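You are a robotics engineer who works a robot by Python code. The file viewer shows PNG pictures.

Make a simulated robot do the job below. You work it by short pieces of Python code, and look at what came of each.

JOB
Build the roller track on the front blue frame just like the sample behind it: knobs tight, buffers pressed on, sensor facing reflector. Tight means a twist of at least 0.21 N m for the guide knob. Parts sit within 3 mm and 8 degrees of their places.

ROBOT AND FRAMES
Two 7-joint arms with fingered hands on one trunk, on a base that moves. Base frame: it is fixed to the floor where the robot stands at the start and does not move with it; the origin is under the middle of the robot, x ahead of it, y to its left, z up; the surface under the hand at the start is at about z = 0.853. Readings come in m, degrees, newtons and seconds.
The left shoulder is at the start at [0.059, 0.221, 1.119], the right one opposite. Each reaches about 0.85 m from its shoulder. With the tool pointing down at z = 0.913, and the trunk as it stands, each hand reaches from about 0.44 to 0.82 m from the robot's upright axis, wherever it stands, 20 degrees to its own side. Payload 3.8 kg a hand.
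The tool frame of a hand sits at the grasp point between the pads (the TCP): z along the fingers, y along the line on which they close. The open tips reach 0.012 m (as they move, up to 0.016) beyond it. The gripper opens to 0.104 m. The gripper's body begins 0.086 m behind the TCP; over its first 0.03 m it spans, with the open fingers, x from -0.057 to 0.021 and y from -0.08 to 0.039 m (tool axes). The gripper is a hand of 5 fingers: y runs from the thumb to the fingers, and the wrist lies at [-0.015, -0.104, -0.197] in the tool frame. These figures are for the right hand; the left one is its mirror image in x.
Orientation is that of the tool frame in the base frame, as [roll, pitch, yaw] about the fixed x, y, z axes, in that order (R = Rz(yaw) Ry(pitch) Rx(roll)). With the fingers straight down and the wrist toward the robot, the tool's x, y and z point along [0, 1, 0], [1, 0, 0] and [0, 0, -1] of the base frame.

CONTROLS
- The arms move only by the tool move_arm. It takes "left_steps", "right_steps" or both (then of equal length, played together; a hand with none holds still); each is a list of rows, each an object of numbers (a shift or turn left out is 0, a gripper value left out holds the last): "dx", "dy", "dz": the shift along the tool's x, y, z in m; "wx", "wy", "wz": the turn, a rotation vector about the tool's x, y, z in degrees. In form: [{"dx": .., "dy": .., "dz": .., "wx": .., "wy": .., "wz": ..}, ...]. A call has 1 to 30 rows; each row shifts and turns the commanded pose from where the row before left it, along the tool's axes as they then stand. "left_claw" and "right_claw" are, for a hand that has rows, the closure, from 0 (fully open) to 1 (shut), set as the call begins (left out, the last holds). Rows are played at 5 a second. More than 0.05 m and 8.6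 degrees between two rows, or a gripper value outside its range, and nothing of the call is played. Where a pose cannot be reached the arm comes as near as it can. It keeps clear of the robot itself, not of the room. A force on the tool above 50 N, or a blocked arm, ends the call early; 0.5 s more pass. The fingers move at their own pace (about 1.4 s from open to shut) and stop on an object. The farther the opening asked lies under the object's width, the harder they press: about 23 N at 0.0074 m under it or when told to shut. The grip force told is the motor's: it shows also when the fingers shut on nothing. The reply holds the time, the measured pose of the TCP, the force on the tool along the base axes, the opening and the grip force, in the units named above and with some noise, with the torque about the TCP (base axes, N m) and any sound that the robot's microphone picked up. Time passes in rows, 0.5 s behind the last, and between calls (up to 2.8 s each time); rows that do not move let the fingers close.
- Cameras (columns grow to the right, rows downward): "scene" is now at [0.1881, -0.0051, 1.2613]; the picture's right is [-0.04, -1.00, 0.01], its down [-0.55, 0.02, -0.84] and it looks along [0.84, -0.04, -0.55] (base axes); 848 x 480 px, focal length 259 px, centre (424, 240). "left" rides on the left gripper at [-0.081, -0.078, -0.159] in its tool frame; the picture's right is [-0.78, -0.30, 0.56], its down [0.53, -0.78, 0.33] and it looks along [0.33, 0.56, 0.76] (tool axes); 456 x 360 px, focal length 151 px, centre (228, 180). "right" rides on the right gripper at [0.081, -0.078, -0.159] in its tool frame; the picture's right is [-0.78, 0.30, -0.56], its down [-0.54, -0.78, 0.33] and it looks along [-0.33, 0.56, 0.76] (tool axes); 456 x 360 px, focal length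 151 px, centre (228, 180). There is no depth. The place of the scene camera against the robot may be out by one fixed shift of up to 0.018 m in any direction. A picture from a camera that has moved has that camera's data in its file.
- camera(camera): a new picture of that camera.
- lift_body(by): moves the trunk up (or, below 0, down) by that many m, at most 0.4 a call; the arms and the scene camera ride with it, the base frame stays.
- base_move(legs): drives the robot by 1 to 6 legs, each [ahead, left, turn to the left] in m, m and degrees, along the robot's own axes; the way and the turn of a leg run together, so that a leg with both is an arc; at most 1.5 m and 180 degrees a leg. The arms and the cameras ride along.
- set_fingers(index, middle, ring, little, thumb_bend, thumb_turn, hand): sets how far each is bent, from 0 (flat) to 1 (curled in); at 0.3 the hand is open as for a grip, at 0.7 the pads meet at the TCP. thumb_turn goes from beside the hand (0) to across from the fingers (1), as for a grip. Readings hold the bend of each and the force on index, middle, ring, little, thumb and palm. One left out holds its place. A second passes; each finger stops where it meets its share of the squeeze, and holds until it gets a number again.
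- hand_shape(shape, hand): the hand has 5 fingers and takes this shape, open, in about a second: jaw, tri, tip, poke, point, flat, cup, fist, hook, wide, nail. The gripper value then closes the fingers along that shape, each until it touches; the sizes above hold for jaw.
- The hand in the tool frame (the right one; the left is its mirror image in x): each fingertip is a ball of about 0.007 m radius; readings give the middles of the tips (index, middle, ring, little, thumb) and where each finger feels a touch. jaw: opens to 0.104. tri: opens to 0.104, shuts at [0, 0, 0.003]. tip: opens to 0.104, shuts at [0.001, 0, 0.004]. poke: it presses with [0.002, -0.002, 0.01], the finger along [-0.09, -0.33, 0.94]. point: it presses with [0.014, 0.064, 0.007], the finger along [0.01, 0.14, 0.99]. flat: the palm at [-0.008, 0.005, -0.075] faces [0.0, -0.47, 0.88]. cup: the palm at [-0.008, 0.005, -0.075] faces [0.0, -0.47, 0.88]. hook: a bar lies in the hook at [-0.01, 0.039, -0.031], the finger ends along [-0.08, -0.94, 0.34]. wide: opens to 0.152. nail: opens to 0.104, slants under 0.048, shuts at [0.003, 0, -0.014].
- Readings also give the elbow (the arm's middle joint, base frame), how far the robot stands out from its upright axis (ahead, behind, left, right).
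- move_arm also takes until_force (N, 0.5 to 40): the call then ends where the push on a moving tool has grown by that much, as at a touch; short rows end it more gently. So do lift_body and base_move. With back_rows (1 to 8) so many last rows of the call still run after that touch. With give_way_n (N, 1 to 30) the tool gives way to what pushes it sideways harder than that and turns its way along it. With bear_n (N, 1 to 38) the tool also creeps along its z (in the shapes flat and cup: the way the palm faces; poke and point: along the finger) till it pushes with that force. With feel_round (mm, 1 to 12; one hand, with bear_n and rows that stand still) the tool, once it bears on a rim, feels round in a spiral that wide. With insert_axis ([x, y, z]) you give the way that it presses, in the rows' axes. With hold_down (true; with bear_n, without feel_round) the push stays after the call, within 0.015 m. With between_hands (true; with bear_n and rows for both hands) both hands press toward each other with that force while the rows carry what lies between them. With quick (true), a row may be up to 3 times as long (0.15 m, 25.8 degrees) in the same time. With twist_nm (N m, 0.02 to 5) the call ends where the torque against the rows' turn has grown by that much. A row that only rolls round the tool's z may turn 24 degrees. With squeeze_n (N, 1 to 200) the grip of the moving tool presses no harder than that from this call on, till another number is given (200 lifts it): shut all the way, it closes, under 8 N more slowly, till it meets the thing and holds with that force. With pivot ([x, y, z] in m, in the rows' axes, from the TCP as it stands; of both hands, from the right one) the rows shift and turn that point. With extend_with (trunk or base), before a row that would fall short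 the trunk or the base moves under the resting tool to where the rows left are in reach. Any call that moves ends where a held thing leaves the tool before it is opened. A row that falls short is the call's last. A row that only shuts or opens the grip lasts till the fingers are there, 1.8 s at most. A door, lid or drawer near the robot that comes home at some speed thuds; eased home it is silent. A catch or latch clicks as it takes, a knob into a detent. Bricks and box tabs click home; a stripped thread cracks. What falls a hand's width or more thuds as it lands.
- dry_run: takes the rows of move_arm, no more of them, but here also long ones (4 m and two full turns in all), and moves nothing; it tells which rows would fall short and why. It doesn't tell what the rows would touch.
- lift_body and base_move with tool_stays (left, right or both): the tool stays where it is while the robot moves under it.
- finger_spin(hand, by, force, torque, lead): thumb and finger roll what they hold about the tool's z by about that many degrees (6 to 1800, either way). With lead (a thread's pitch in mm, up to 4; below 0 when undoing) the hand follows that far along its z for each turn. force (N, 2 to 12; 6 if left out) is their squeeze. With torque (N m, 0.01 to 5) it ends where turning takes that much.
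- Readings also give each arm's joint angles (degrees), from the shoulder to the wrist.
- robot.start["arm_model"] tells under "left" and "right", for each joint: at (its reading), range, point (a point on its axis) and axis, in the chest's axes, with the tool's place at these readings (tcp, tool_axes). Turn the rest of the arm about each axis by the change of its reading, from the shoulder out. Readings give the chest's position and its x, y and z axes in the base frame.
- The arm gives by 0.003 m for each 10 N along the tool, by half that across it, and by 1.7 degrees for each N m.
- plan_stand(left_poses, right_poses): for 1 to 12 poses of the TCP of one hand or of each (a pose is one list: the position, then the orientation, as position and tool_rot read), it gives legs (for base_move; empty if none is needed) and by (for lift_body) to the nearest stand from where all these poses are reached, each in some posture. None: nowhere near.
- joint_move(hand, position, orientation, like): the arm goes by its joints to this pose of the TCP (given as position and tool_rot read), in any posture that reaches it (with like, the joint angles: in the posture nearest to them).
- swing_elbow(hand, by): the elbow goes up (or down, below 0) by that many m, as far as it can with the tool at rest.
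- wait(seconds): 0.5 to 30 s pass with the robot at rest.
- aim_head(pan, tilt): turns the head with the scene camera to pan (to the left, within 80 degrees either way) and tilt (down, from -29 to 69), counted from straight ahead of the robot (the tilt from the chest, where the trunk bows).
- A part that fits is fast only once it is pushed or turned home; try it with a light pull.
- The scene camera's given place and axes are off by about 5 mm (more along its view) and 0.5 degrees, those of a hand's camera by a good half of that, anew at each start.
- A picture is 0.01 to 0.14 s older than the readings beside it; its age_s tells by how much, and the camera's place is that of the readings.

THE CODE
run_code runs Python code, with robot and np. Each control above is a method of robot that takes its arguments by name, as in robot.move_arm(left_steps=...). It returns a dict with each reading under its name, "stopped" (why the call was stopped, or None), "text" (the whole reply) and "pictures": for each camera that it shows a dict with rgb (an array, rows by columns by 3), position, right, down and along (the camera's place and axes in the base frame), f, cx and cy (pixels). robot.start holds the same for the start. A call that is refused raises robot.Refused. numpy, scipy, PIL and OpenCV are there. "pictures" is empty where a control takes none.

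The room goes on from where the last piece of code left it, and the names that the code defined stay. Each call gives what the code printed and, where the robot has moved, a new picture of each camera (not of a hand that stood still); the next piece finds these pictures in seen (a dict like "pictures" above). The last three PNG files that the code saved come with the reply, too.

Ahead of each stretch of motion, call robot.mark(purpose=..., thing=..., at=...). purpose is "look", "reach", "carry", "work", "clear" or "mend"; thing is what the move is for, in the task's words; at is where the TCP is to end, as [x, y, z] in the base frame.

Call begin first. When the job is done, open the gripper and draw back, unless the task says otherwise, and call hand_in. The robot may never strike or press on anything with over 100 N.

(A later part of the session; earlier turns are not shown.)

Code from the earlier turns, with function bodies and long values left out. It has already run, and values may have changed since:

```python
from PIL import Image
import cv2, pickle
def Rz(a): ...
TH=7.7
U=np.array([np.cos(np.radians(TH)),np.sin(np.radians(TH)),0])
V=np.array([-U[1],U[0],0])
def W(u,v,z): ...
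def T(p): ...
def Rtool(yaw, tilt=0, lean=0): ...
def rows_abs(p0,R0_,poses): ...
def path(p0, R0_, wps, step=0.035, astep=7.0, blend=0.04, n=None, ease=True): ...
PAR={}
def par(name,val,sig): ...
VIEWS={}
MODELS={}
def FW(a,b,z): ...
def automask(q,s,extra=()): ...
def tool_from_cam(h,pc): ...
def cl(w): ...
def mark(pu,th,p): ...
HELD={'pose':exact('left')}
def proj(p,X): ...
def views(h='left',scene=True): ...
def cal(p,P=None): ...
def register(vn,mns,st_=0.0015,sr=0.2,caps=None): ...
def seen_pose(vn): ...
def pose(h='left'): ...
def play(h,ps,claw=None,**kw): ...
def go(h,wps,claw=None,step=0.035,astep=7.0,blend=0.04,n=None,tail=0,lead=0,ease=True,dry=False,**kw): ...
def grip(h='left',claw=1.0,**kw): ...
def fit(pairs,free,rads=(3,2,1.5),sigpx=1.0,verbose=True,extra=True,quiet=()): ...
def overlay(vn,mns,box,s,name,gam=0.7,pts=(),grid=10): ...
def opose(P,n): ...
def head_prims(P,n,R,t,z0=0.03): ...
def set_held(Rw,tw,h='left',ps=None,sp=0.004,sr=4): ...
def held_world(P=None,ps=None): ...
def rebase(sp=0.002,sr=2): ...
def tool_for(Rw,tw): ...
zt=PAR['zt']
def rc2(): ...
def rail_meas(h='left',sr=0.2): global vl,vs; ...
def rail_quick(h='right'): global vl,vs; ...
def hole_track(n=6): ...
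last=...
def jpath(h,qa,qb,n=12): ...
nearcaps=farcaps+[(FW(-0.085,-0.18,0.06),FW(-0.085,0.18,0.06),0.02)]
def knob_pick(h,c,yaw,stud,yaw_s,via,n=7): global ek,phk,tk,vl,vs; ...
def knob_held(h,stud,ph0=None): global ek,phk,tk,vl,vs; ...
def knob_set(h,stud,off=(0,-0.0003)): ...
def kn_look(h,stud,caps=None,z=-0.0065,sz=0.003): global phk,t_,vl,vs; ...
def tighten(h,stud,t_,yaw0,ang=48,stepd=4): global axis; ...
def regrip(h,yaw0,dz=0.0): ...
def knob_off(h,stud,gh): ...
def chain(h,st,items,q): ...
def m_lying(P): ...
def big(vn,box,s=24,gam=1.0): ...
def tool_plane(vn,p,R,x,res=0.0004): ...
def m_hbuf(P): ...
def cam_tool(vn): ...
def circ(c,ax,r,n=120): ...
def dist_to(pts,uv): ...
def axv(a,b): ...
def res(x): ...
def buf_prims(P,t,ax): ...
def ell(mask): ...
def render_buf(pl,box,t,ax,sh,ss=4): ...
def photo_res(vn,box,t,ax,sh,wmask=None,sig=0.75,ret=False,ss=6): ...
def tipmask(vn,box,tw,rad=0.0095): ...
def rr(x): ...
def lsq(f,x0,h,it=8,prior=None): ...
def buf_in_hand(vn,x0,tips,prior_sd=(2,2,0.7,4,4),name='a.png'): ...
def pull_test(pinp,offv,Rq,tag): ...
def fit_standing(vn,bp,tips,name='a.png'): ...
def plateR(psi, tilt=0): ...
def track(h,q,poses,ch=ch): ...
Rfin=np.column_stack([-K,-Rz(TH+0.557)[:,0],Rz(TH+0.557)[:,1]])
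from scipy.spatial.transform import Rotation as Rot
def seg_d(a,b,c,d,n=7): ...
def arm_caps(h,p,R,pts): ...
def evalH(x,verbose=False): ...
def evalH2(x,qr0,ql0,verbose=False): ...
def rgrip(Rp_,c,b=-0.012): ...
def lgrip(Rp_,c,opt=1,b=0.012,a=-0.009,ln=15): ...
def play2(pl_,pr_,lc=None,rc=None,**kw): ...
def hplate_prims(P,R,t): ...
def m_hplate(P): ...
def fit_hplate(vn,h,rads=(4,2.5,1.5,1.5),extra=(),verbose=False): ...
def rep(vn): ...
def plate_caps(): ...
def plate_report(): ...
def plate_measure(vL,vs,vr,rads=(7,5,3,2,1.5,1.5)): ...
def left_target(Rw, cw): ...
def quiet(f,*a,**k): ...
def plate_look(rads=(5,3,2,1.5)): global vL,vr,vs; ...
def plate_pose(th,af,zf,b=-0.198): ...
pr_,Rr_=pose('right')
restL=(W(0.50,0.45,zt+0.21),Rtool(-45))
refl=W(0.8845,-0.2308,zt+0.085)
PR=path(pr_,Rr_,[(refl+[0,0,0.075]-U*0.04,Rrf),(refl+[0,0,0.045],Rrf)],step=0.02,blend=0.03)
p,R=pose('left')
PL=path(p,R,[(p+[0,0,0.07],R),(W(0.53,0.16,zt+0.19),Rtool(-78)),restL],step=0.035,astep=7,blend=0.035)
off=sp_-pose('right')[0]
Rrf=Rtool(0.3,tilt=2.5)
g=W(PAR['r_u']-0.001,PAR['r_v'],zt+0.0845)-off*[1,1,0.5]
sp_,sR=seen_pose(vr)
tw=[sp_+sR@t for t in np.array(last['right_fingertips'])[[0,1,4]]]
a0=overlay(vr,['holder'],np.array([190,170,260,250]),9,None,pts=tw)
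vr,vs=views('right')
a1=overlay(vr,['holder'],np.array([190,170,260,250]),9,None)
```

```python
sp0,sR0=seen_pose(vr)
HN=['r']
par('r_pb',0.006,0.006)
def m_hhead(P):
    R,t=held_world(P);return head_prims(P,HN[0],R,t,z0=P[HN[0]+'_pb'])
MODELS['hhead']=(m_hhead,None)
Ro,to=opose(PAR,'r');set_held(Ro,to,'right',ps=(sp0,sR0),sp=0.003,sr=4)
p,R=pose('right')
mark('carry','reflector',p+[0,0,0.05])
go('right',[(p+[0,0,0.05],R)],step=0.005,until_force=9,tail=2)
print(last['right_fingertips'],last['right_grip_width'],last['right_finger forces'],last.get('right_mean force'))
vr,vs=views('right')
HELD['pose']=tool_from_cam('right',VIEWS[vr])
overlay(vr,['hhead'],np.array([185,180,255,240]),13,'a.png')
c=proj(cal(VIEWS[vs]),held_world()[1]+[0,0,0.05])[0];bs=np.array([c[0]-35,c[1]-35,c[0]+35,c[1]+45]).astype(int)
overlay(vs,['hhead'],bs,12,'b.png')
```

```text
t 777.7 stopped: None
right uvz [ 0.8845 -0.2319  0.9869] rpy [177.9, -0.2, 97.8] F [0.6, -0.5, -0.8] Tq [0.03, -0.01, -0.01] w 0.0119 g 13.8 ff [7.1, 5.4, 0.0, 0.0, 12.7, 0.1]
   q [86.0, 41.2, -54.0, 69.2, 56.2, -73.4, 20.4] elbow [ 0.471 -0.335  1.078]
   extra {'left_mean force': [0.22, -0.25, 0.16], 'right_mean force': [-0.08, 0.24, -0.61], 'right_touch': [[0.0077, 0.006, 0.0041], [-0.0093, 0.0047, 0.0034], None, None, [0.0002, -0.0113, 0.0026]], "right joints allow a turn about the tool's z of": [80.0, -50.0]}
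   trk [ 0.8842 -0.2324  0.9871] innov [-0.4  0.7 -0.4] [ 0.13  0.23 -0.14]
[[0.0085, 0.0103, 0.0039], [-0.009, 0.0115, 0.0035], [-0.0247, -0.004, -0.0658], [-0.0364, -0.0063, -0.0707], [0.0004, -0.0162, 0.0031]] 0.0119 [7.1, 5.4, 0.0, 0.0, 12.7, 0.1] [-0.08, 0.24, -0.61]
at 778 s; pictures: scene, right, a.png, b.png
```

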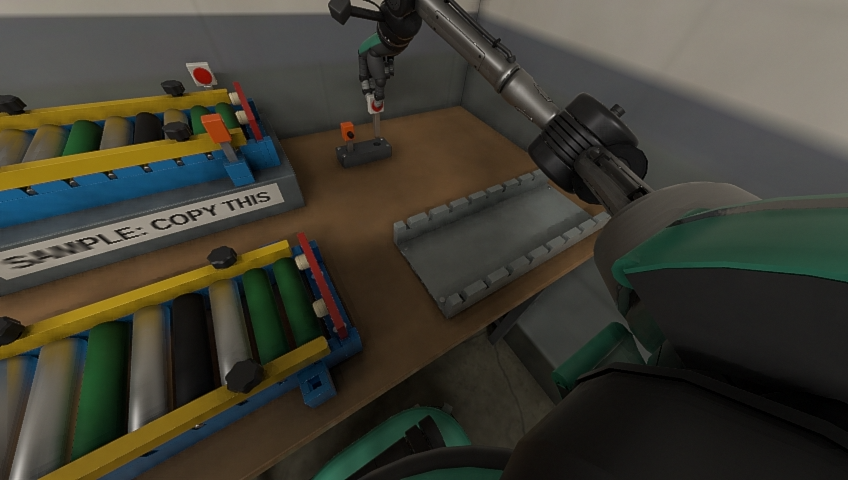

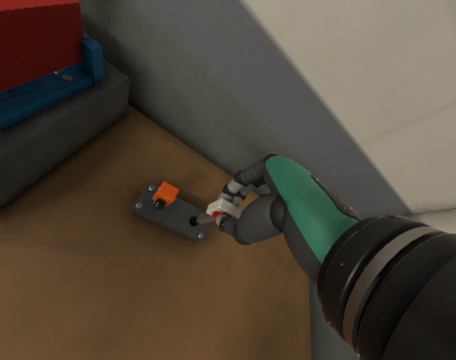

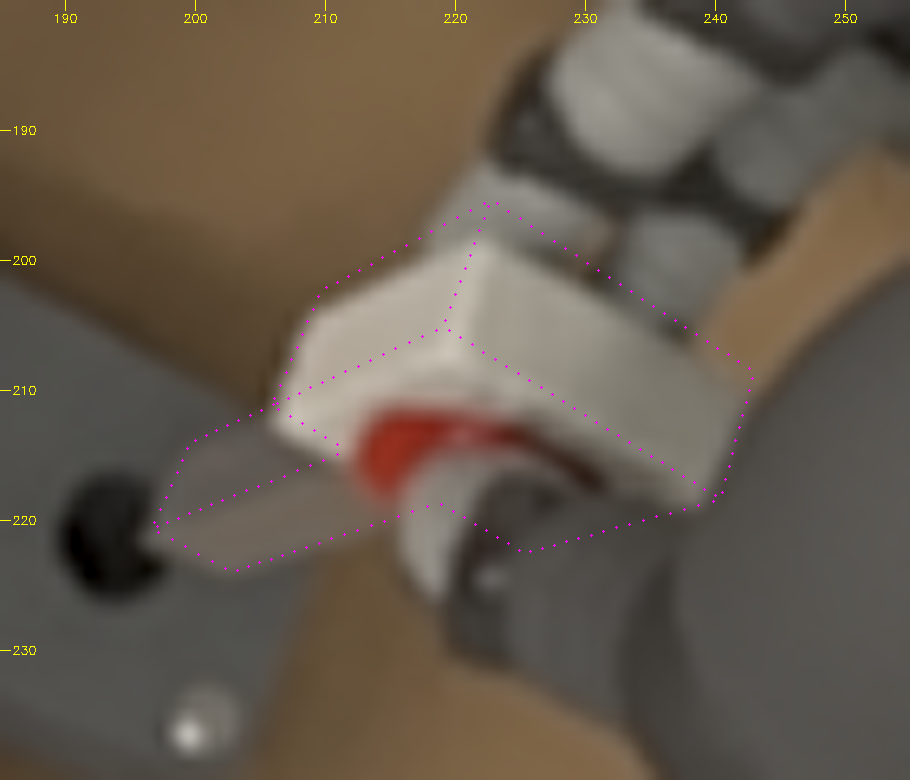

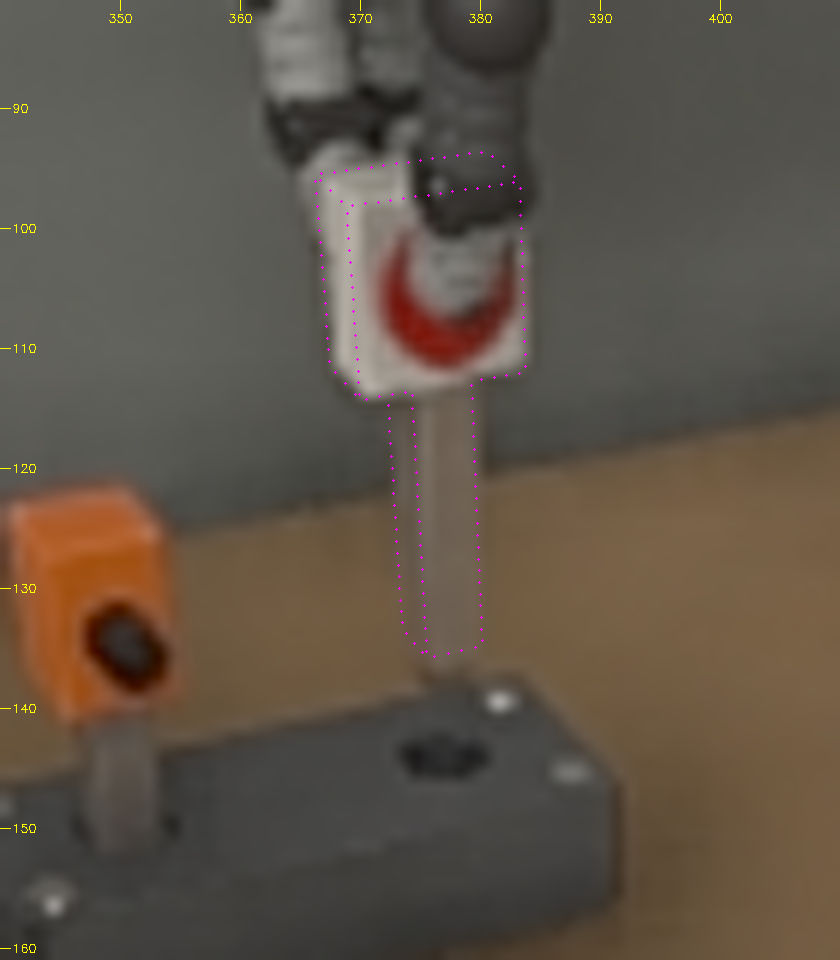

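```python
rebase(0.003,4)
fit([(vr,'hhead'),(vs,'hhead')],['j_*','r_pb'],rads=(3,2,1.5,1.5))
Rs_=Rz(TH+0.557);sockF=FW(0.1099,-0.1507,PAR['f_sz'])
def head_target(Rw,bottom):
    ps_,Rs0=HELD['pose'];pt,Rt=tool_for(Rw,bottom-Rw[:,2]*PAR[HN[0]+'_pb']);p,R=pose('right')
    return p+(pt-ps_),Rt@Rs0.T@R
t2=head_target(Rs_,sockF+[0,0,0.02]);print(T(t2[0]))
p,R=pose('right')
wps=[(p+[0,0,0.012]-U*0.04,R),(W(0.69,-0.10,p[2]+0.022),t2[1]),(t2[0]+[0,0,0.016]-V*0.02+U*0.005,t2[1]),t2]
mark('carry','reflector',t2[0]-[0,0,0.045])
t=go('right',wps,dry=True,step=0.03);assert 'every row' in t
go('right',wps,step=0.03,blend=0.05,tail=2)
print(last['right_fingertips'],last['right_grip_width'],last['right_finger forces'])
vr,vs=views('right');vL=views('left',scene=False)[0]
HELD['pose']=tool_from_cam('right',VIEWS[vr])
overlay(vr,['hhead','frameR'],np.array([170,180,255,250]),11,'a.png')
c=proj(cal(VIEWS[vs]),held_world()[1]+[0,0,0.04])[0];bs=np.array([c[0]-40,c[1]-45,c[0]+40,c[1]+45]).astype(int)
overlay(vs,['hhead'],bs,10,'b.png')
c=proj(cal(VIEWS[vL]),held_world()[1]+[0,0,0.03])[0];bl=np.array([c[0]-25,c[1]-25,c[0]+25,c[1]+25]).astype(int)
overlay(vL,['hhead'],bl,16,'c.png')
```

```text
R161/hhead n53 0.25; S161/hhead n65 0.21;
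j_tx -0.0015(0.0008), j_rx -2.0686(1.0925), j_ty -0.0027(0.0009), j_ry -0.1791(0.8179), j_tz 0.0821(0.0014), j_rz 0.9369(2.3310), r_pb 0.0021(0.0022)
[0.6514 0.0612 0.9927]
16 every row is in reach
right fingertips at the last pose, as now bent (base frame): [[0.647, 0.158, 0.989], [0.651, 0.141, 0.99], [0.638, 0.122, 1.059], [0.638, 0.11, 1.063], [0.622, 0.145, 0.99]]
t 781.5 stopped: None
right uvz [0.6517 0.0624 0.9922] rpy [179.8, -0.1, 99.8] F [-0.7, 0.6, 0.2] Tq [-0.01, 0.01, -0.01] w 0.0119 g 14.1 ff [7.1, 5.5, 0.0, 0.0, 12.5, 0.0]
   q [89.6, 26.7, -67.9, 117.2, 51.2, -103.4, 75.3] elbow [ 0.51  -0.265  1.084]
   extra {'left_mean force': [0.07, 0.24, -0.29], 'right_mean force': [0.06, 0.0, -0.59], 'right_touch': [[0.0079, 0.0055, 0.0038], [-0.0084, 0.0071, 0.0029], None, None, [-0.0008, -0.0111, 0.003]], "right joints allow a turn about the tool's z of": [130.0, -220.0]}
   trk [0.6514 0.0615 0.9924] innov [-0.2  0.4 -0.4] [-0.23  0.06 -0.31]
[[0.0085, 0.0103, 0.0039], [-0.009, 0.0115, 0.0035], [-0.0247, -0.004, -0.0658], [-0.0364, -0.0063, -0.0707], [0.0004, -0.0162, 0.0031]] 0.0119 [7.1, 5.5, 0.0, 0.0, 12.5, 0.0]
at 781 s; pictures: scene, right, a.png, b.png, c.png
```

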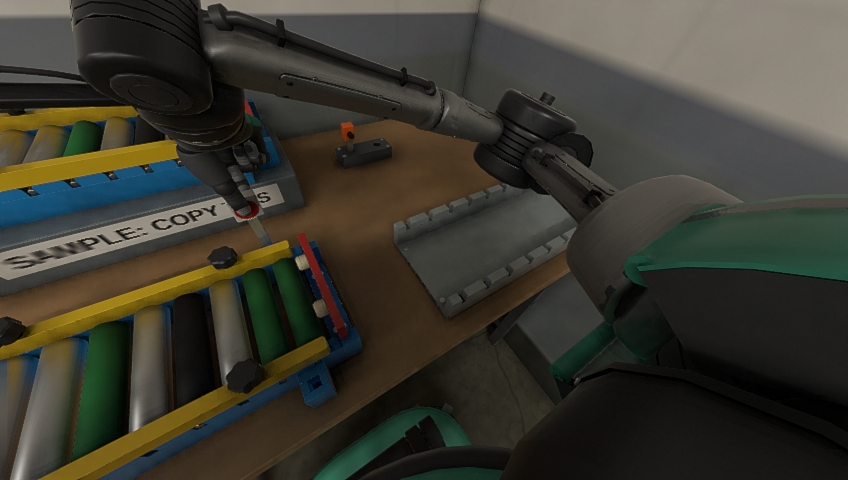

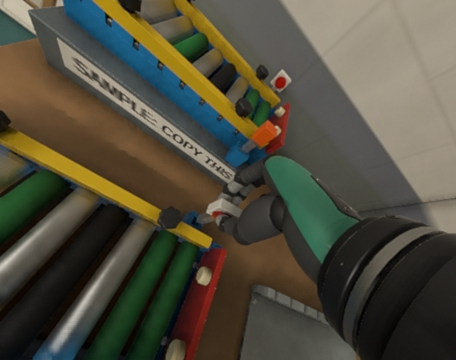

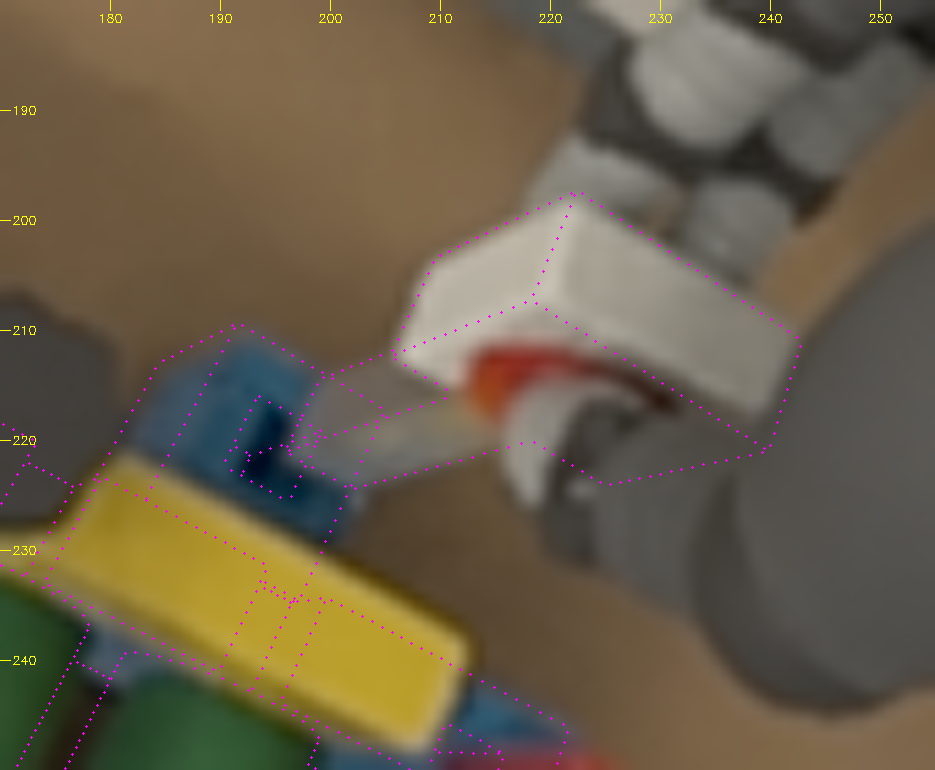

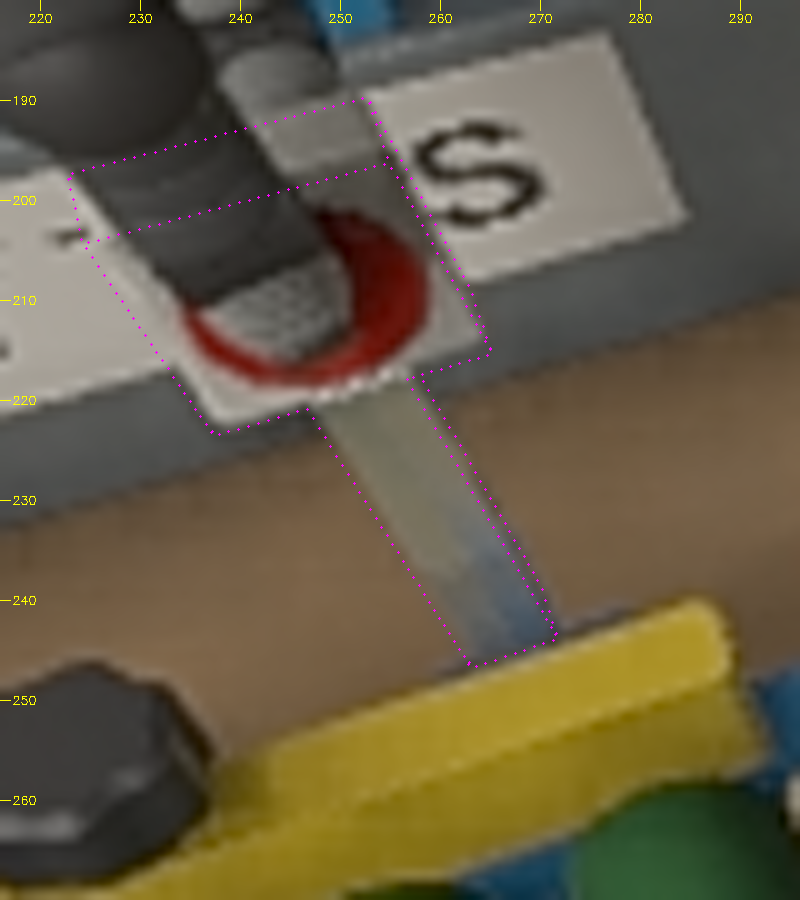

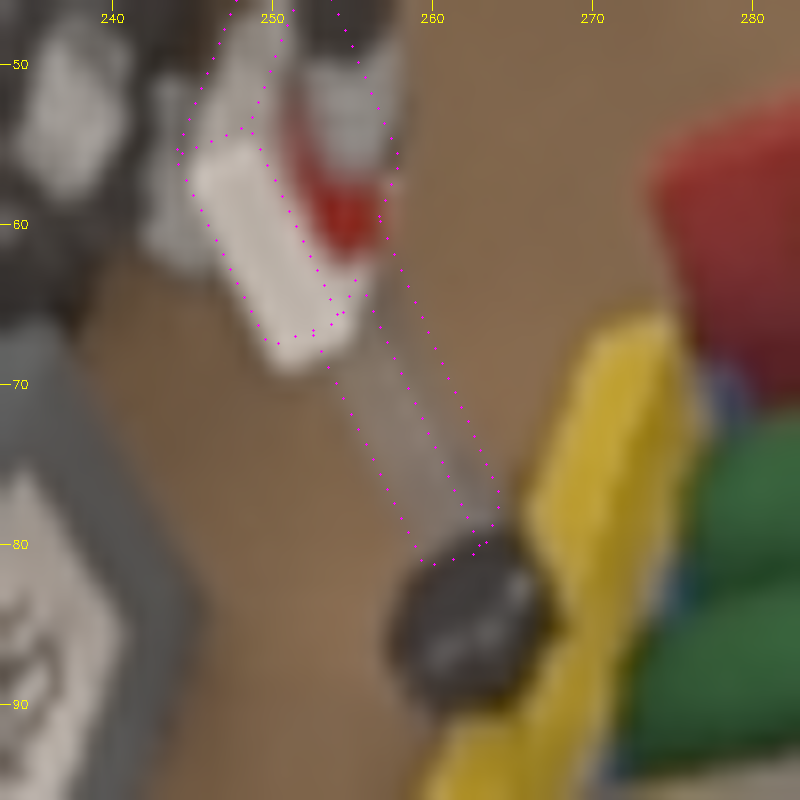

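```python
PLC=[(FW(-0.08,-0.1987,z),FW(0.08,-0.1987,z),0.012) for z in (0.035,0.055,0.075)]+[(FW(a,-0.19,0.067),FW(a,-0.182,0.067),0.014) for a in (-0.04,0.04)]
EXTRA=[]
def head_caps():
    Rw,tw_=held_world();return [(tw_,tw_+Rw[:,2]*0.06,0.011),(tw_+Rw[:,2]*0.075,tw_+Rw[:,2]*0.08,0.026)]
def thumb_mask(vn):
    q=VIEWS[vn];pl=cal(q);p,R=tool_from_cam('right',q);H,Wd=q['rgb'].shape[:2];m=np.zeros((H,Wd),np.uint8)
    t=np.array(last['right_fingertips'][4])
    for d,r in (((0,0,0),0.0095),((0,-0.005,-0.008),0.0105),((0,-0.009,-0.016),0.011),((0,-0.013,-0.028),0.012),((0,-0.016,-0.04),0.014),((0,-0.02,-0.055),0.018)):
        X=p+R@(t+d);c=proj(pl,X)[0];cv2.circle(m,(int(round(c[0]-.5)),int(round(c[1]-.5))),int(round(r*pl['f']/((X-pl['position'])@pl['along']))),1,-1)
    return m
def head_measure(vr,vs,vL,sock,Rgoal,rads=(3,2,1.5,1.5),free=()):
    HELD['pose']=tool_from_cam('right',VIEWS[vr])
    vv=[v for v in (vr,vs,vL) if v]
    for vn in vv: register(vn,['frameR','rail1','rail2'],st_=0.002,sr=0.3,caps=head_caps()+PLC+list(nearcaps)+EXTRA)
    HELD['pose']=seen_pose(vr)
    old=VIEWS[vr]['mask'];VIEWS[vr]['mask']=thumb_mask(vr)
    rebase(0.003,3);fit([(v,'hhead') for v in vv],['j_*']+list(free),rads=rads);VIEWS[vr]['mask']=old
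    Rw,tw_=held_world();bot=tw_+Rw[:,2]*PAR[HN[0]+'_pb']
    print('post tip - socket (a,b,z mm)',(Rs_.T@(bot-sock)*1000).round(1),'rot (U,V,K)',T(np.degrees(Rot.from_matrix(Rw@Rgoal.T).as_rotvec())).round(2))
par('r_pb',0.003,0.003);par('s_p',0.0058,0.0005)
head_measure(vr,vs,vL,sockF,Rs_,free=('r_pb','s_p'))
pts=[sockF+Rs_@[a*0.0063,b*0.0063,0] for a in (-1,1) for b in (-1,1)]
overlay(vr,['hhead'],np.array([182,190,247,235]),16,'a.png',pts=pts,gam=0.55)
overlay(vs,['hhead'],bs,10,'b.png',pts=pts)
pl=cal(VIEWS['R141']);c=proj(pl,sockF)[0];overlay('R141',[],np.array([c[0]-18,c[1]-15,c[0]+18,c[1]+15]).astype(int),24,'c.png',pts=pts,gam=0.55)
```

```text
R162/frameR n42 0.30;
vR162_tx 0.0010(0.0013), vR162_rx 0.0308(0.2385), vR162_ty 0.0018(0.0012), vR162_ry -0.0896(0.2451), vR162_tz -0.0035(0.0010), vR162_rz -0.2788(0.2097)
S162/frameR n433 0.16;
vS162_tx -0.0004(0.0011), vS162_rx 0.1149(0.1467), vS162_ty 0.0010(0.0010), vS162_ry 0.0596(0.1726), vS162_tz -0.0007(0.0010), vS162_rz 0.0905(0.0561)
L163/frameR n95 0.19; L163/rail1 n2 0.26;
vL163_tx 0.0006(0.0015), vL163_rx -0.0907(0.1760), vL163_ty 0.0006(0.0012), vL163_ry -0.1310(0.2238), vL163_tz 0.0010(0.0014), vL163_rz 0.1220(0.1749)
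R162/hhead n99 0.28; S162/hhead n85 0.21; L163/hhead n47 0.55;
s_p 0.0059(0.0002), j_tx -0.0007(0.0003), j_rx 0.1062(0.5227), j_ty -0.0034(0.0005), j_ry 0.4473(0.3847), j_tz 0.0808(0.0009), j_rz -2.5721(1.2882), r_pb 0.0008(0.0014)
post tip - socket (a,b,z mm) [ 1.   0.8 16.6] rot (U,V,K) [ 0.22 -0.14  2.16]
at 781 s; pictures: a.png, b.png, c.png
```

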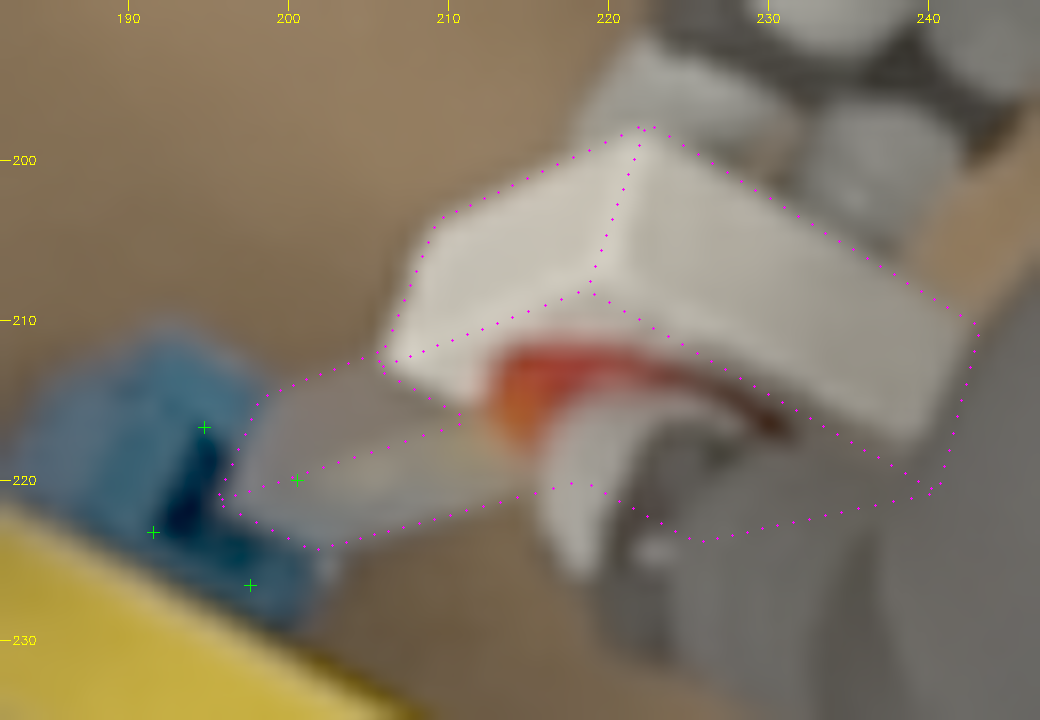

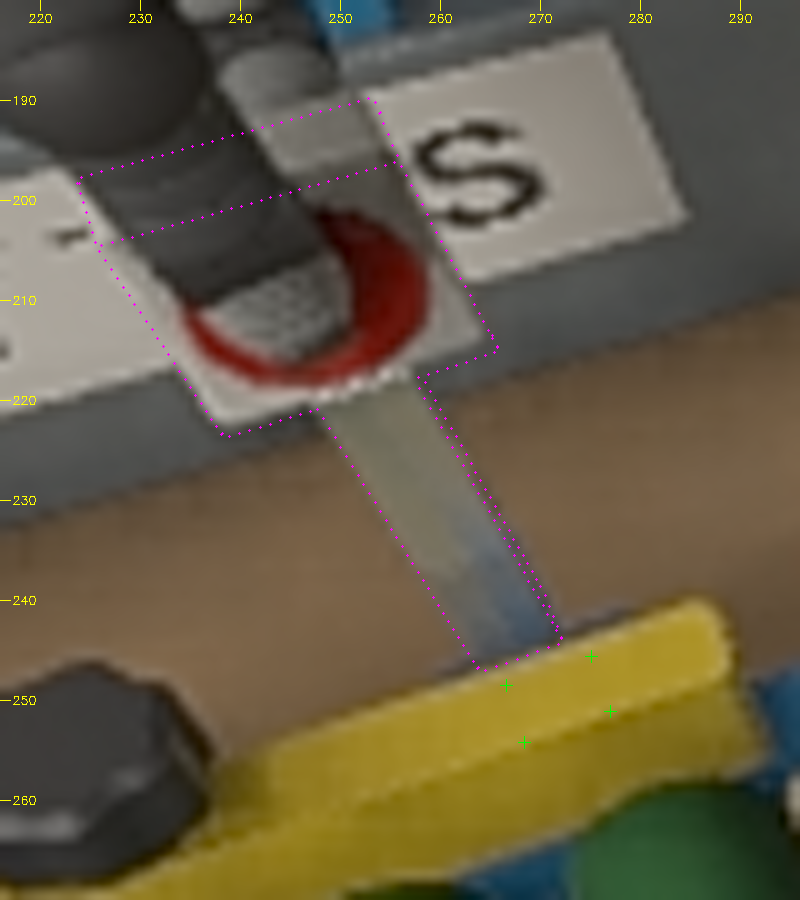

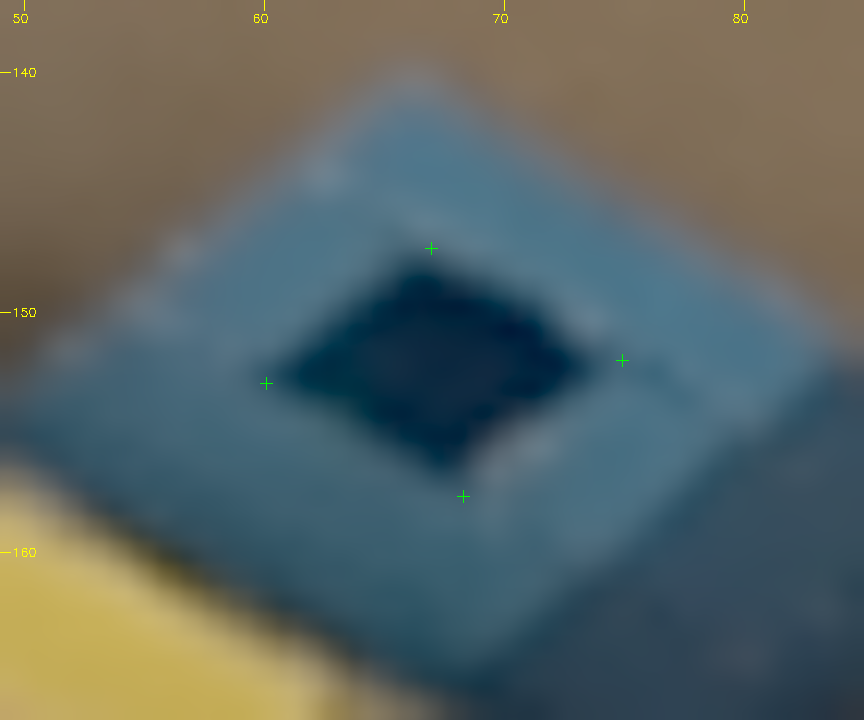

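```python
print([(T(a).round(3),T(b).round(3),r) for a,b,r in nearcaps])
par('e_a',-0.0005,0.001);par('e_b',-0.1987,0.001);par('e_z',0.0525,0.001)
MODELS['plateF']=(lambda P:hplate_prims(P,Rfin,FW(P['e_a'],P['e_b'],P['e_z'])),None)
def reg2(vn,extra=()):
    for k in 'xyz': par('v%s_t%s'%(vn,k),0.0,0.002);par('v%s_r%s'%(vn,k),0.0,0.3)
    old=VIEWS[vn]['mask'].copy()
    kn=[(FW(a,b,0.072),FW(a,b,0.088),0.021) for a in (-0.0829,0.0829) for b in (-0.1,0.1)]
    # rails and plate use a light mask, the frame the heavy one
    nm=vn+'x';VIEWS[nm]=dict(VIEWS[vn]);automask(VIEWS[vn],last,head_caps()+kn+list(extra))
    MODELS['asm']=(lambda P:MODELS['frameR'][0](P)+MODELS['rail1'][0](P)+MODELS['rail2'][0](P)+MODELS['plateF'][0](P),None)
    fit([(vn,'asm')],['v%s_*'%vn],rads=(2.5,1.5,1.5));VIEWS[vn]['mask']=old;del VIEWS[nm]
for vn in (vr,vs,vL): reg2(vn)
overlay(vr,['asm'],np.array([100,170,260,360]),6,'a.png',gam=0.55)
def head_fit(vr,vv,sock,Rgoal,rads=(3,2,1.5,1.5),free=()):
    HELD['pose']=seen_pose(vr)
    old=VIEWS[vr]['mask'];VIEWS[vr]['mask']=thumb_mask(vr)
    rebase(0.003,3);fit([(v,'hhead') for v in vv],['j_*']+list(free),rads=rads);VIEWS[vr]['mask']=old
    Rw,tw_=held_world();bot=tw_+Rw[:,2]*PAR[HN[0]+'_pb']
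    print('post tip - socket (a,b,z mm)',(Rs_.T@(bot-sock)*1000).round(1),'rot (U,V,K)',T(np.degrees(Rot.from_matrix(Rw@Rgoal.T).as_rotvec())).round(2))
sockF=FW(0.1099,-0.1504,PAR['f_sz'])
head_fit(vr,(vr,vs,vL),sockF,Rs_,free=('r_pb','s_p','r_a','r_b'))
pts=[sockF+Rs_@[a*0.0063,b*0.0063,0] for a in (-1,1) for b in (-1,1)]
overlay(vr,['hhead'],np.array([182,190,247,235]),16,'b.png',pts=pts,gam=0.55)
```

```text
[(array([0.623, 0.031, 0.913]), array([0.62 , 0.391, 0.913]), 0.02), (array([0.453, 0.03 , 0.913]), array([0.45 , 0.39 , 0.913]), 0.02)]
R162/asm n1973 0.25;
vR162_tx -0.0003(0.0005), vR162_rx -0.0051(0.0982), vR162_ty 0.0030(0.0005), vR162_ry -0.1004(0.1120), vR162_tz 0.0001(0.0001), vR162_rz 0.1493(0.0354)
S162/asm n2419 0.30;
vS162_tx 0.0007(0.0003), vS162_rx -0.1463(0.0645), vS162_ty 0.0028(0.0004), vS162_ry 0.2908(0.0540), vS162_tz 0.0013(0.0004), vS162_rz 0.0455(0.0332)
L163/asm n1432 0.30;
vL163_tx 0.0017(0.0007), vL163_rx -0.1116(0.0970), vL163_ty -0.0003(0.0006), vL163_ry -0.0439(0.1195), vL163_tz -0.0006(0.0008), vL163_rz 0.1094(0.0538)
R162/hhead n96 0.19; S162/hhead n71 0.19; L163/hhead n50 0.38;
s_p 0.0060(0.0002), r_a 0.0066(0.0003), r_b 0.0167(0.0003), j_tx -0.0023(0.0004), j_rx 0.7123(0.4737), j_ty -0.0025(0.0005), j_ry -0.4711(0.3915), j_tz 0.0837(0.0007), j_rz -1.6232(1.2376), r_pb 0.0000(0.0013)
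post tip - socket (a,b,z mm) [ 1.4  0.8 16.6] rot (U,V,K) [-0.31  0.56  4.21]
at 781 s; pictures: a.png, b.png
```

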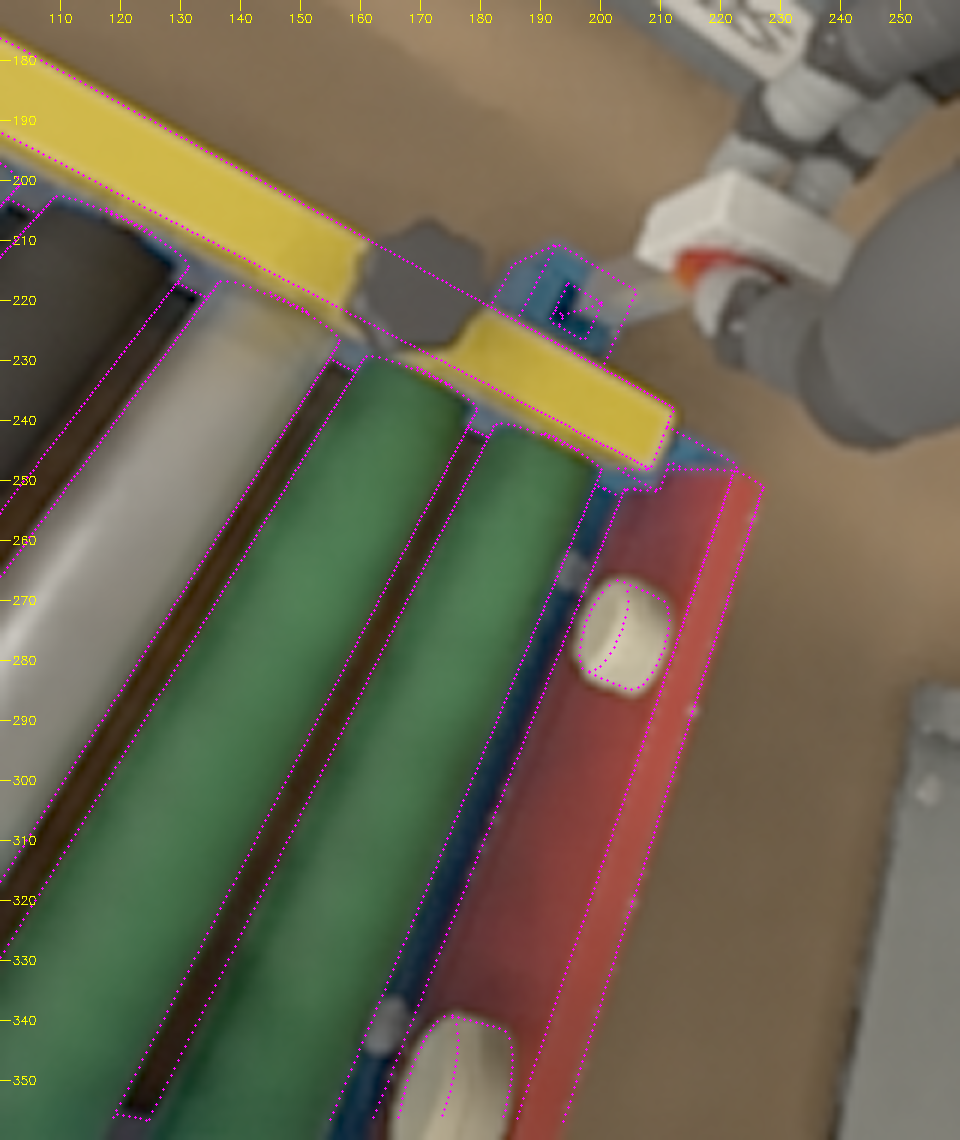

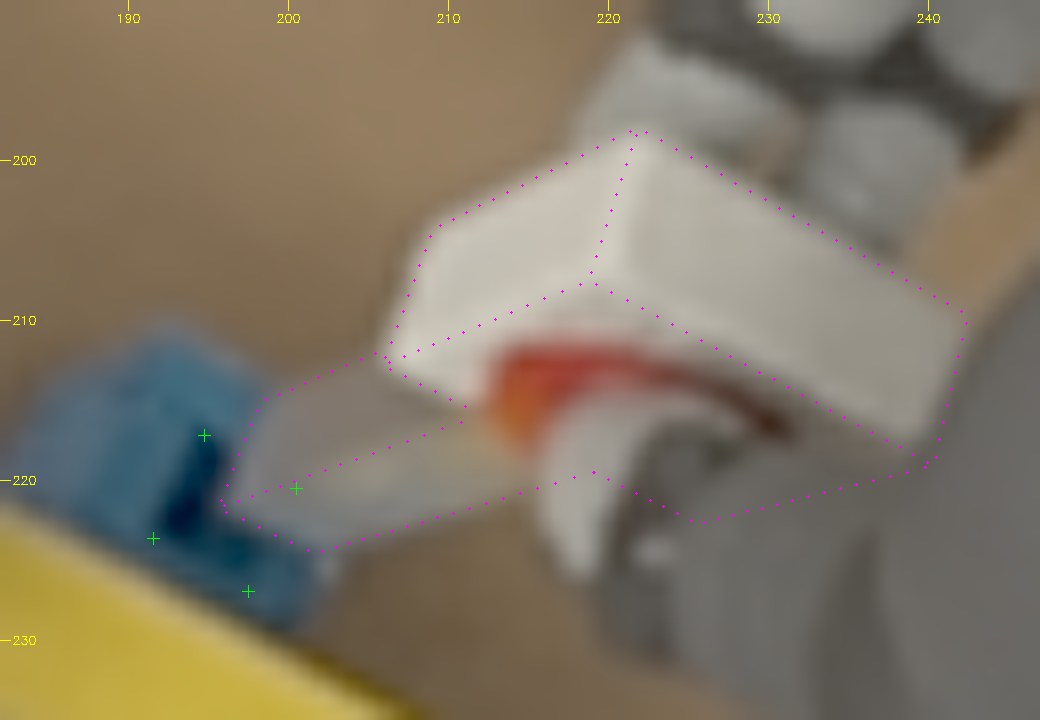

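```python
t2=head_target(Rs_@Rz(-0.5),sockF+[0,0,0.004]+U*0.0004)
mark('carry','reflector',t2[0]-[0,0,0.03])
go('right',[t2],step=0.005,astep=1.5,tail=2,until_force=3)
print(last['right_fingertips'],last['right_grip_width'],last['right_finger forces'])
vr,vs=views('right');vL=views('left',scene=False)[0]
HELD['pose']=tool_from_cam('right',VIEWS[vr])
for vn in (vr,vs,vL): quiet(reg2,vn)
head_fit(vr,(vr,vs,vL),sockF,Rs_)
a0=overlay(vr,['hhead'],np.array([184,205,214,235]),22,None,pts=pts,gam=0.5);a1=overlay(vr,[],np.array([184,205,214,235]),22,None,gam=0.5)
Image.fromarray(np.hstack([a0,a1])).save('a.png')
```

```text
t 783.2 stopped: None
right uvz [0.6493 0.0602 0.9802] rpy [179.1, -0.4, 95.5] F [-0.6, 0.0, -0.5] Tq [0.01, -0.01, -0.01] w 0.0106 g 14.0 ff [7.8, 5.2, 0.0, 0.0, 13.0, 0.0]
   q [88.5, 26.1, -69.3, 117.7, 48.4, -105.1, 80.0] elbow [ 0.511 -0.263  1.072]
   extra {'left_mean force': [-0.21, 0.02, -0.09], 'right_mean force': [-0.35, -0.61, 0.03], 'right_touch': [[0.0088, 0.0067, 0.0037], [-0.0079, 0.0061, 0.0042], None, None, [0.0014, -0.011, 0.0031]], "right joints allow a turn about the tool's z of": [120.0, -230.0]}
   trk [0.6498 0.06   0.9798] innov [ 0.4 -0.4  0.1] [-0.19 -0.07  0.16]
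[[0.0079, 0.0109, 0.0046], [-0.0078, 0.0112, 0.004], [-0.0247, -0.004, -0.0658], [-0.0364, -0.0063, -0.0707], [0.001, -0.0157, 0.0035]] 0.0106 [7.8, 5.2, 0.0, 0.0, 13.0, 0.0]
R164/hhead n97 0.16; S164/hhead n78 0.23; L165/hhead n49 0.42;
j_tx -0.0009(0.0004), j_rx -0.2404(0.4288), j_ty -0.0021(0.0005), j_ry 0.3428(0.3791), j_tz 0.0842(0.0006), j_rz 1.0051(1.1280)
post tip - socket (a,b,z mm) [3. 1. 4.] rot (U,V,K) [ 0.37 -0.42 -1.17]
at 783 s; pictures: scene, right, a.png
```

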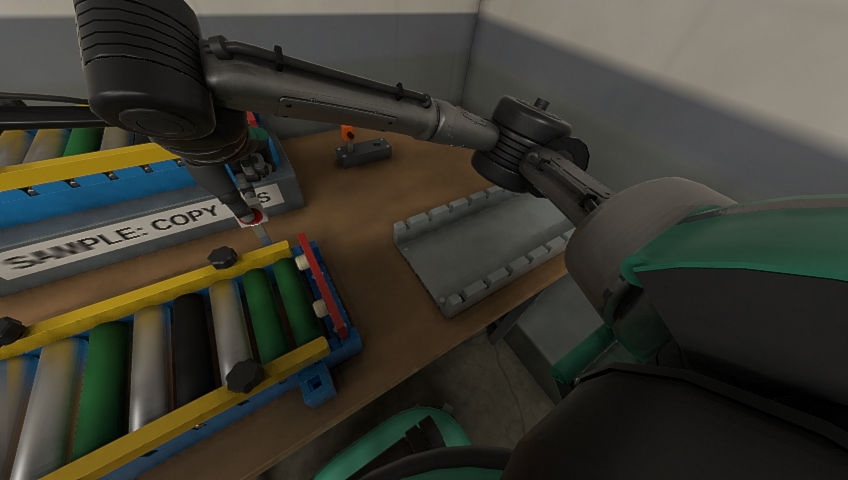

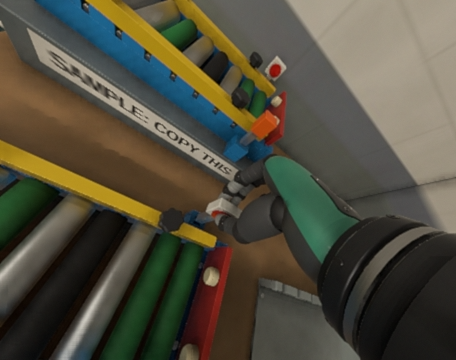

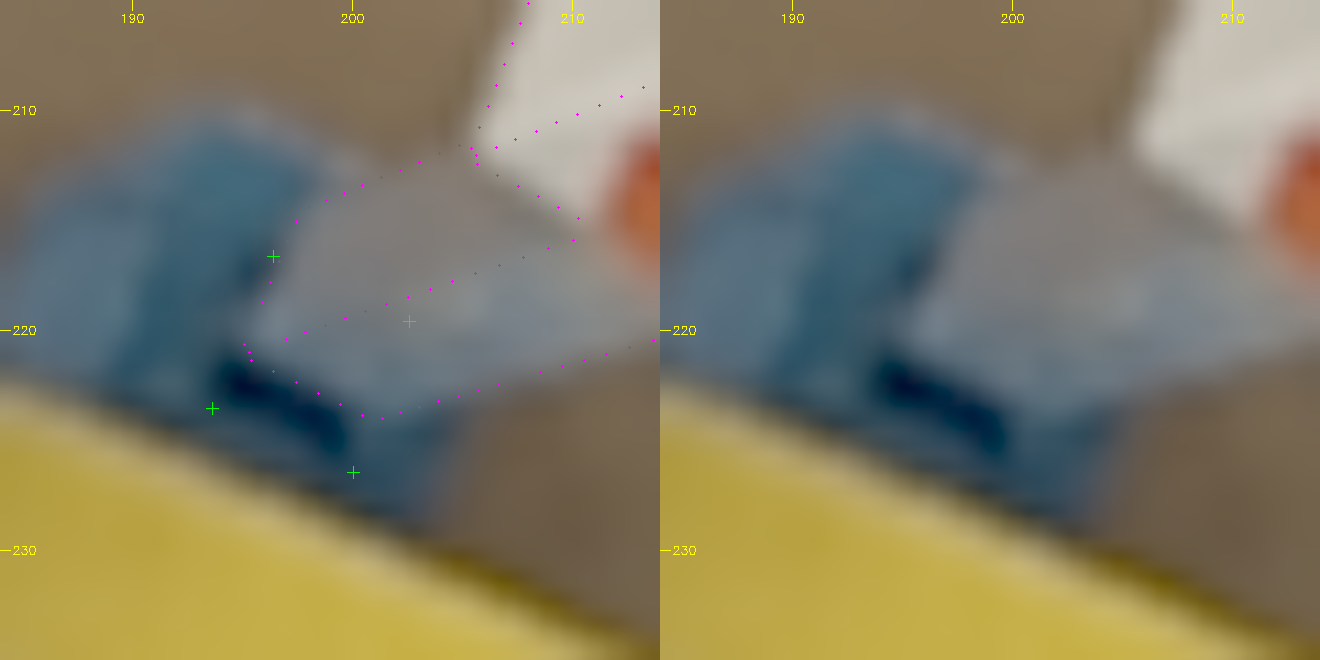

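```python
p,R=pose('right')
go('right',[(p-Rs_@[0.0028,0.0009,0.0015],R)],n=3,tail=2,until_force=3)
print(last['right_fingertips'],last['right_grip_width'],last['right_finger forces'])
def head_look(sock,Rgoal,box=np.array([184,205,214,235]),useL=True):
    global vr,vs,vL
    vr,vs=views('right');vv=[vr,vs]
    if useL: vL=views('left',scene=False)[0];vv.append(vL)
    HELD['pose']=tool_from_cam('right',VIEWS[vr])
    for vn in vv: quiet(reg2,vn,EXTRA)
    head_fit(vr,vv,sock,Rgoal)
    pts=[sock+Rs_@[a*0.0063,b*0.0063,0] for a in (-1,1) for b in (-1,1)]
    a0=overlay(vr,['hhead'],box,22,None,pts=pts,gam=0.5);a1=overlay(vr,[],box,22,None,gam=0.5)
    Image.fromarray(np.hstack([a0,a1])).save('a.png')
head_look(sockF,Rs_)
```

```text
t 784.4 stopped: None
right uvz [0.6489 0.0598 0.9787] rpy [179.1, -0.4, 95.5] F [-0.8, 0.3, -0.7] Tq [0.0, -0.01, 0.0] w 0.0112 g 14.2 ff [7.8, 5.6, 0.1, 0.1, 13.3, 0.0]
   q [88.2, 26.4, -69.4, 118.4, 48.2, -105.2, 80.3] elbow [ 0.508 -0.265  1.067]
   extra {'left_mean force': [0.77, -0.21, -0.56], 'right_mean force': [-0.55, -0.48, -0.4], 'right_touch': [[0.0082, 0.0062, 0.004], [-0.0097, 0.0058, 0.0025], None, None, [0.0015, -0.0105, 0.0028]], "right joints allow a turn about the tool's z of": [120.0, -230.0]}
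   trk [0.6474 0.0591 0.9782] innov [ 1.6  0.3 -0.4] [-0.16 -0.06  0.15]
[[0.0079, 0.0109, 0.0046], [-0.0081, 0.0107, 0.0037], [-0.0247, -0.004, -0.0658], [-0.0364, -0.0063, -0.0707], [0.001, -0.0157, 0.0035]] 0.0112 [7.8, 5.6, 0.1, 0.1, 13.3, 0.0]
R166/hhead n89 0.15; S166/hhead n79 0.27; L167/hhead n46 0.36;
j_tx -0.0022(0.0004), j_rx 0.4857(0.4379), j_ty -0.0026(0.0005), j_ry -0.6507(0.3754), j_tz 0.0845(0.0006), j_rz 0.7287(1.1266)
post tip - socket (a,b,z mm) [-0.1 -1.2  1.6] rot (U,V,K) [-0.26  0.11 -1.9 ]
at 784 s; pictures: scene, a.png
```

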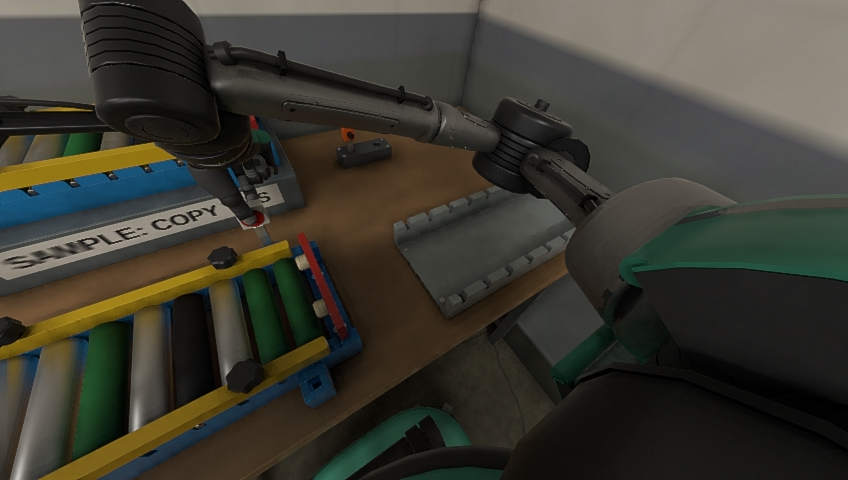

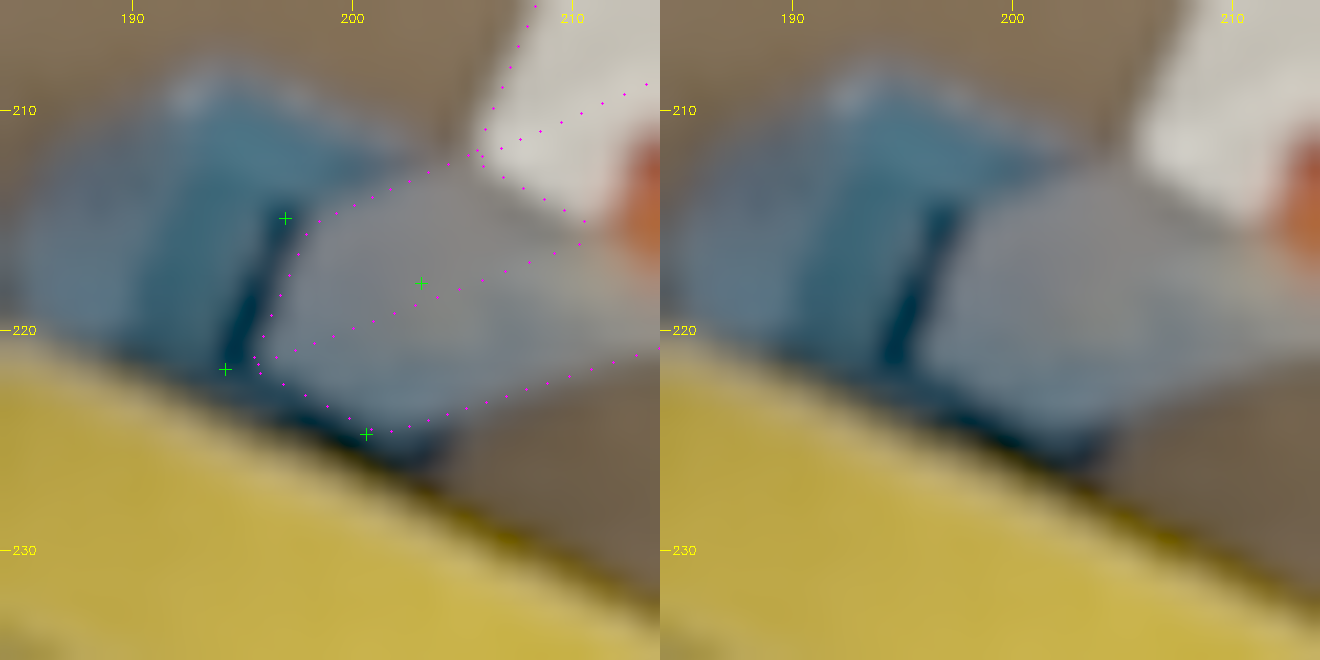

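```python
p,R=pose('right')
d=Rs_@[0.0006,0.0011,0];R2=Rz(1.2)@R
mark('carry','reflector',p+d-[0,0,0.03])
go('right',[(p+d-[0,0,0.0005],R2),(p+d-[0,0,0.010],R2)],step=0.0012,blend=0.0004,ease=False,tail=1,until_force=3)
print(last['right_fingertips'],last['right_grip_width'],last['right_finger forces'])
head_look(sockF,Rs_)
```

```text
t 786.8 stopped: None
right uvz [0.6475 0.0612 0.9699] rpy [179.2, -0.4, 96.4] F [0.9, -0.2, -0.5] Tq [-0.01, 0.01, -0.01] w 0.0107 g 14.4 ff [7.0, 5.8, 0.1, 0.1, 12.6, 0.1]
   q [87.2, 26.8, -70.1, 118.9, 47.3, -104.0, 79.8] elbow [ 0.508 -0.267  1.069]
   extra {'right_touch': [[0.0081, 0.0061, 0.0042], [-0.009, 0.0059, 0.0032], None, None, [0.0001, -0.0108, 0.0033]], "right joints allow a turn about the tool's z of": [130.0, -230.0]}
   trk [0.648  0.0604 0.9683] innov [-0.3  0.7  0.5] [-0.13  0.03 -0.16]
[[0.0078, 0.0092, 0.004], [-0.0081, 0.0107, 0.0037], [-0.0247, -0.004, -0.0658], [-0.0364, -0.0063, -0.0707], [-0.0002, -0.0168, 0.0029]] 0.0107 [7.0, 5.8, 0.1, 0.1, 12.6, 0.1]
R168/hhead n89 0.24; S168/hhead n68 0.24; L169/hhead n47 0.45;
j_tx -0.0025(0.0004), j_rx -0.7658(0.5017), j_ty -0.0020(0.0006), j_ry -0.0968(0.4375), j_tz 0.0842(0.0007), j_rz -1.1145(1.1410)
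post tip - socket (a,b,z mm) [-0.3  0.1 -7.1] rot (U,V,K) [-0.33 -0.71  0.22]
at 787 s; pictures: scene, right, a.png
```

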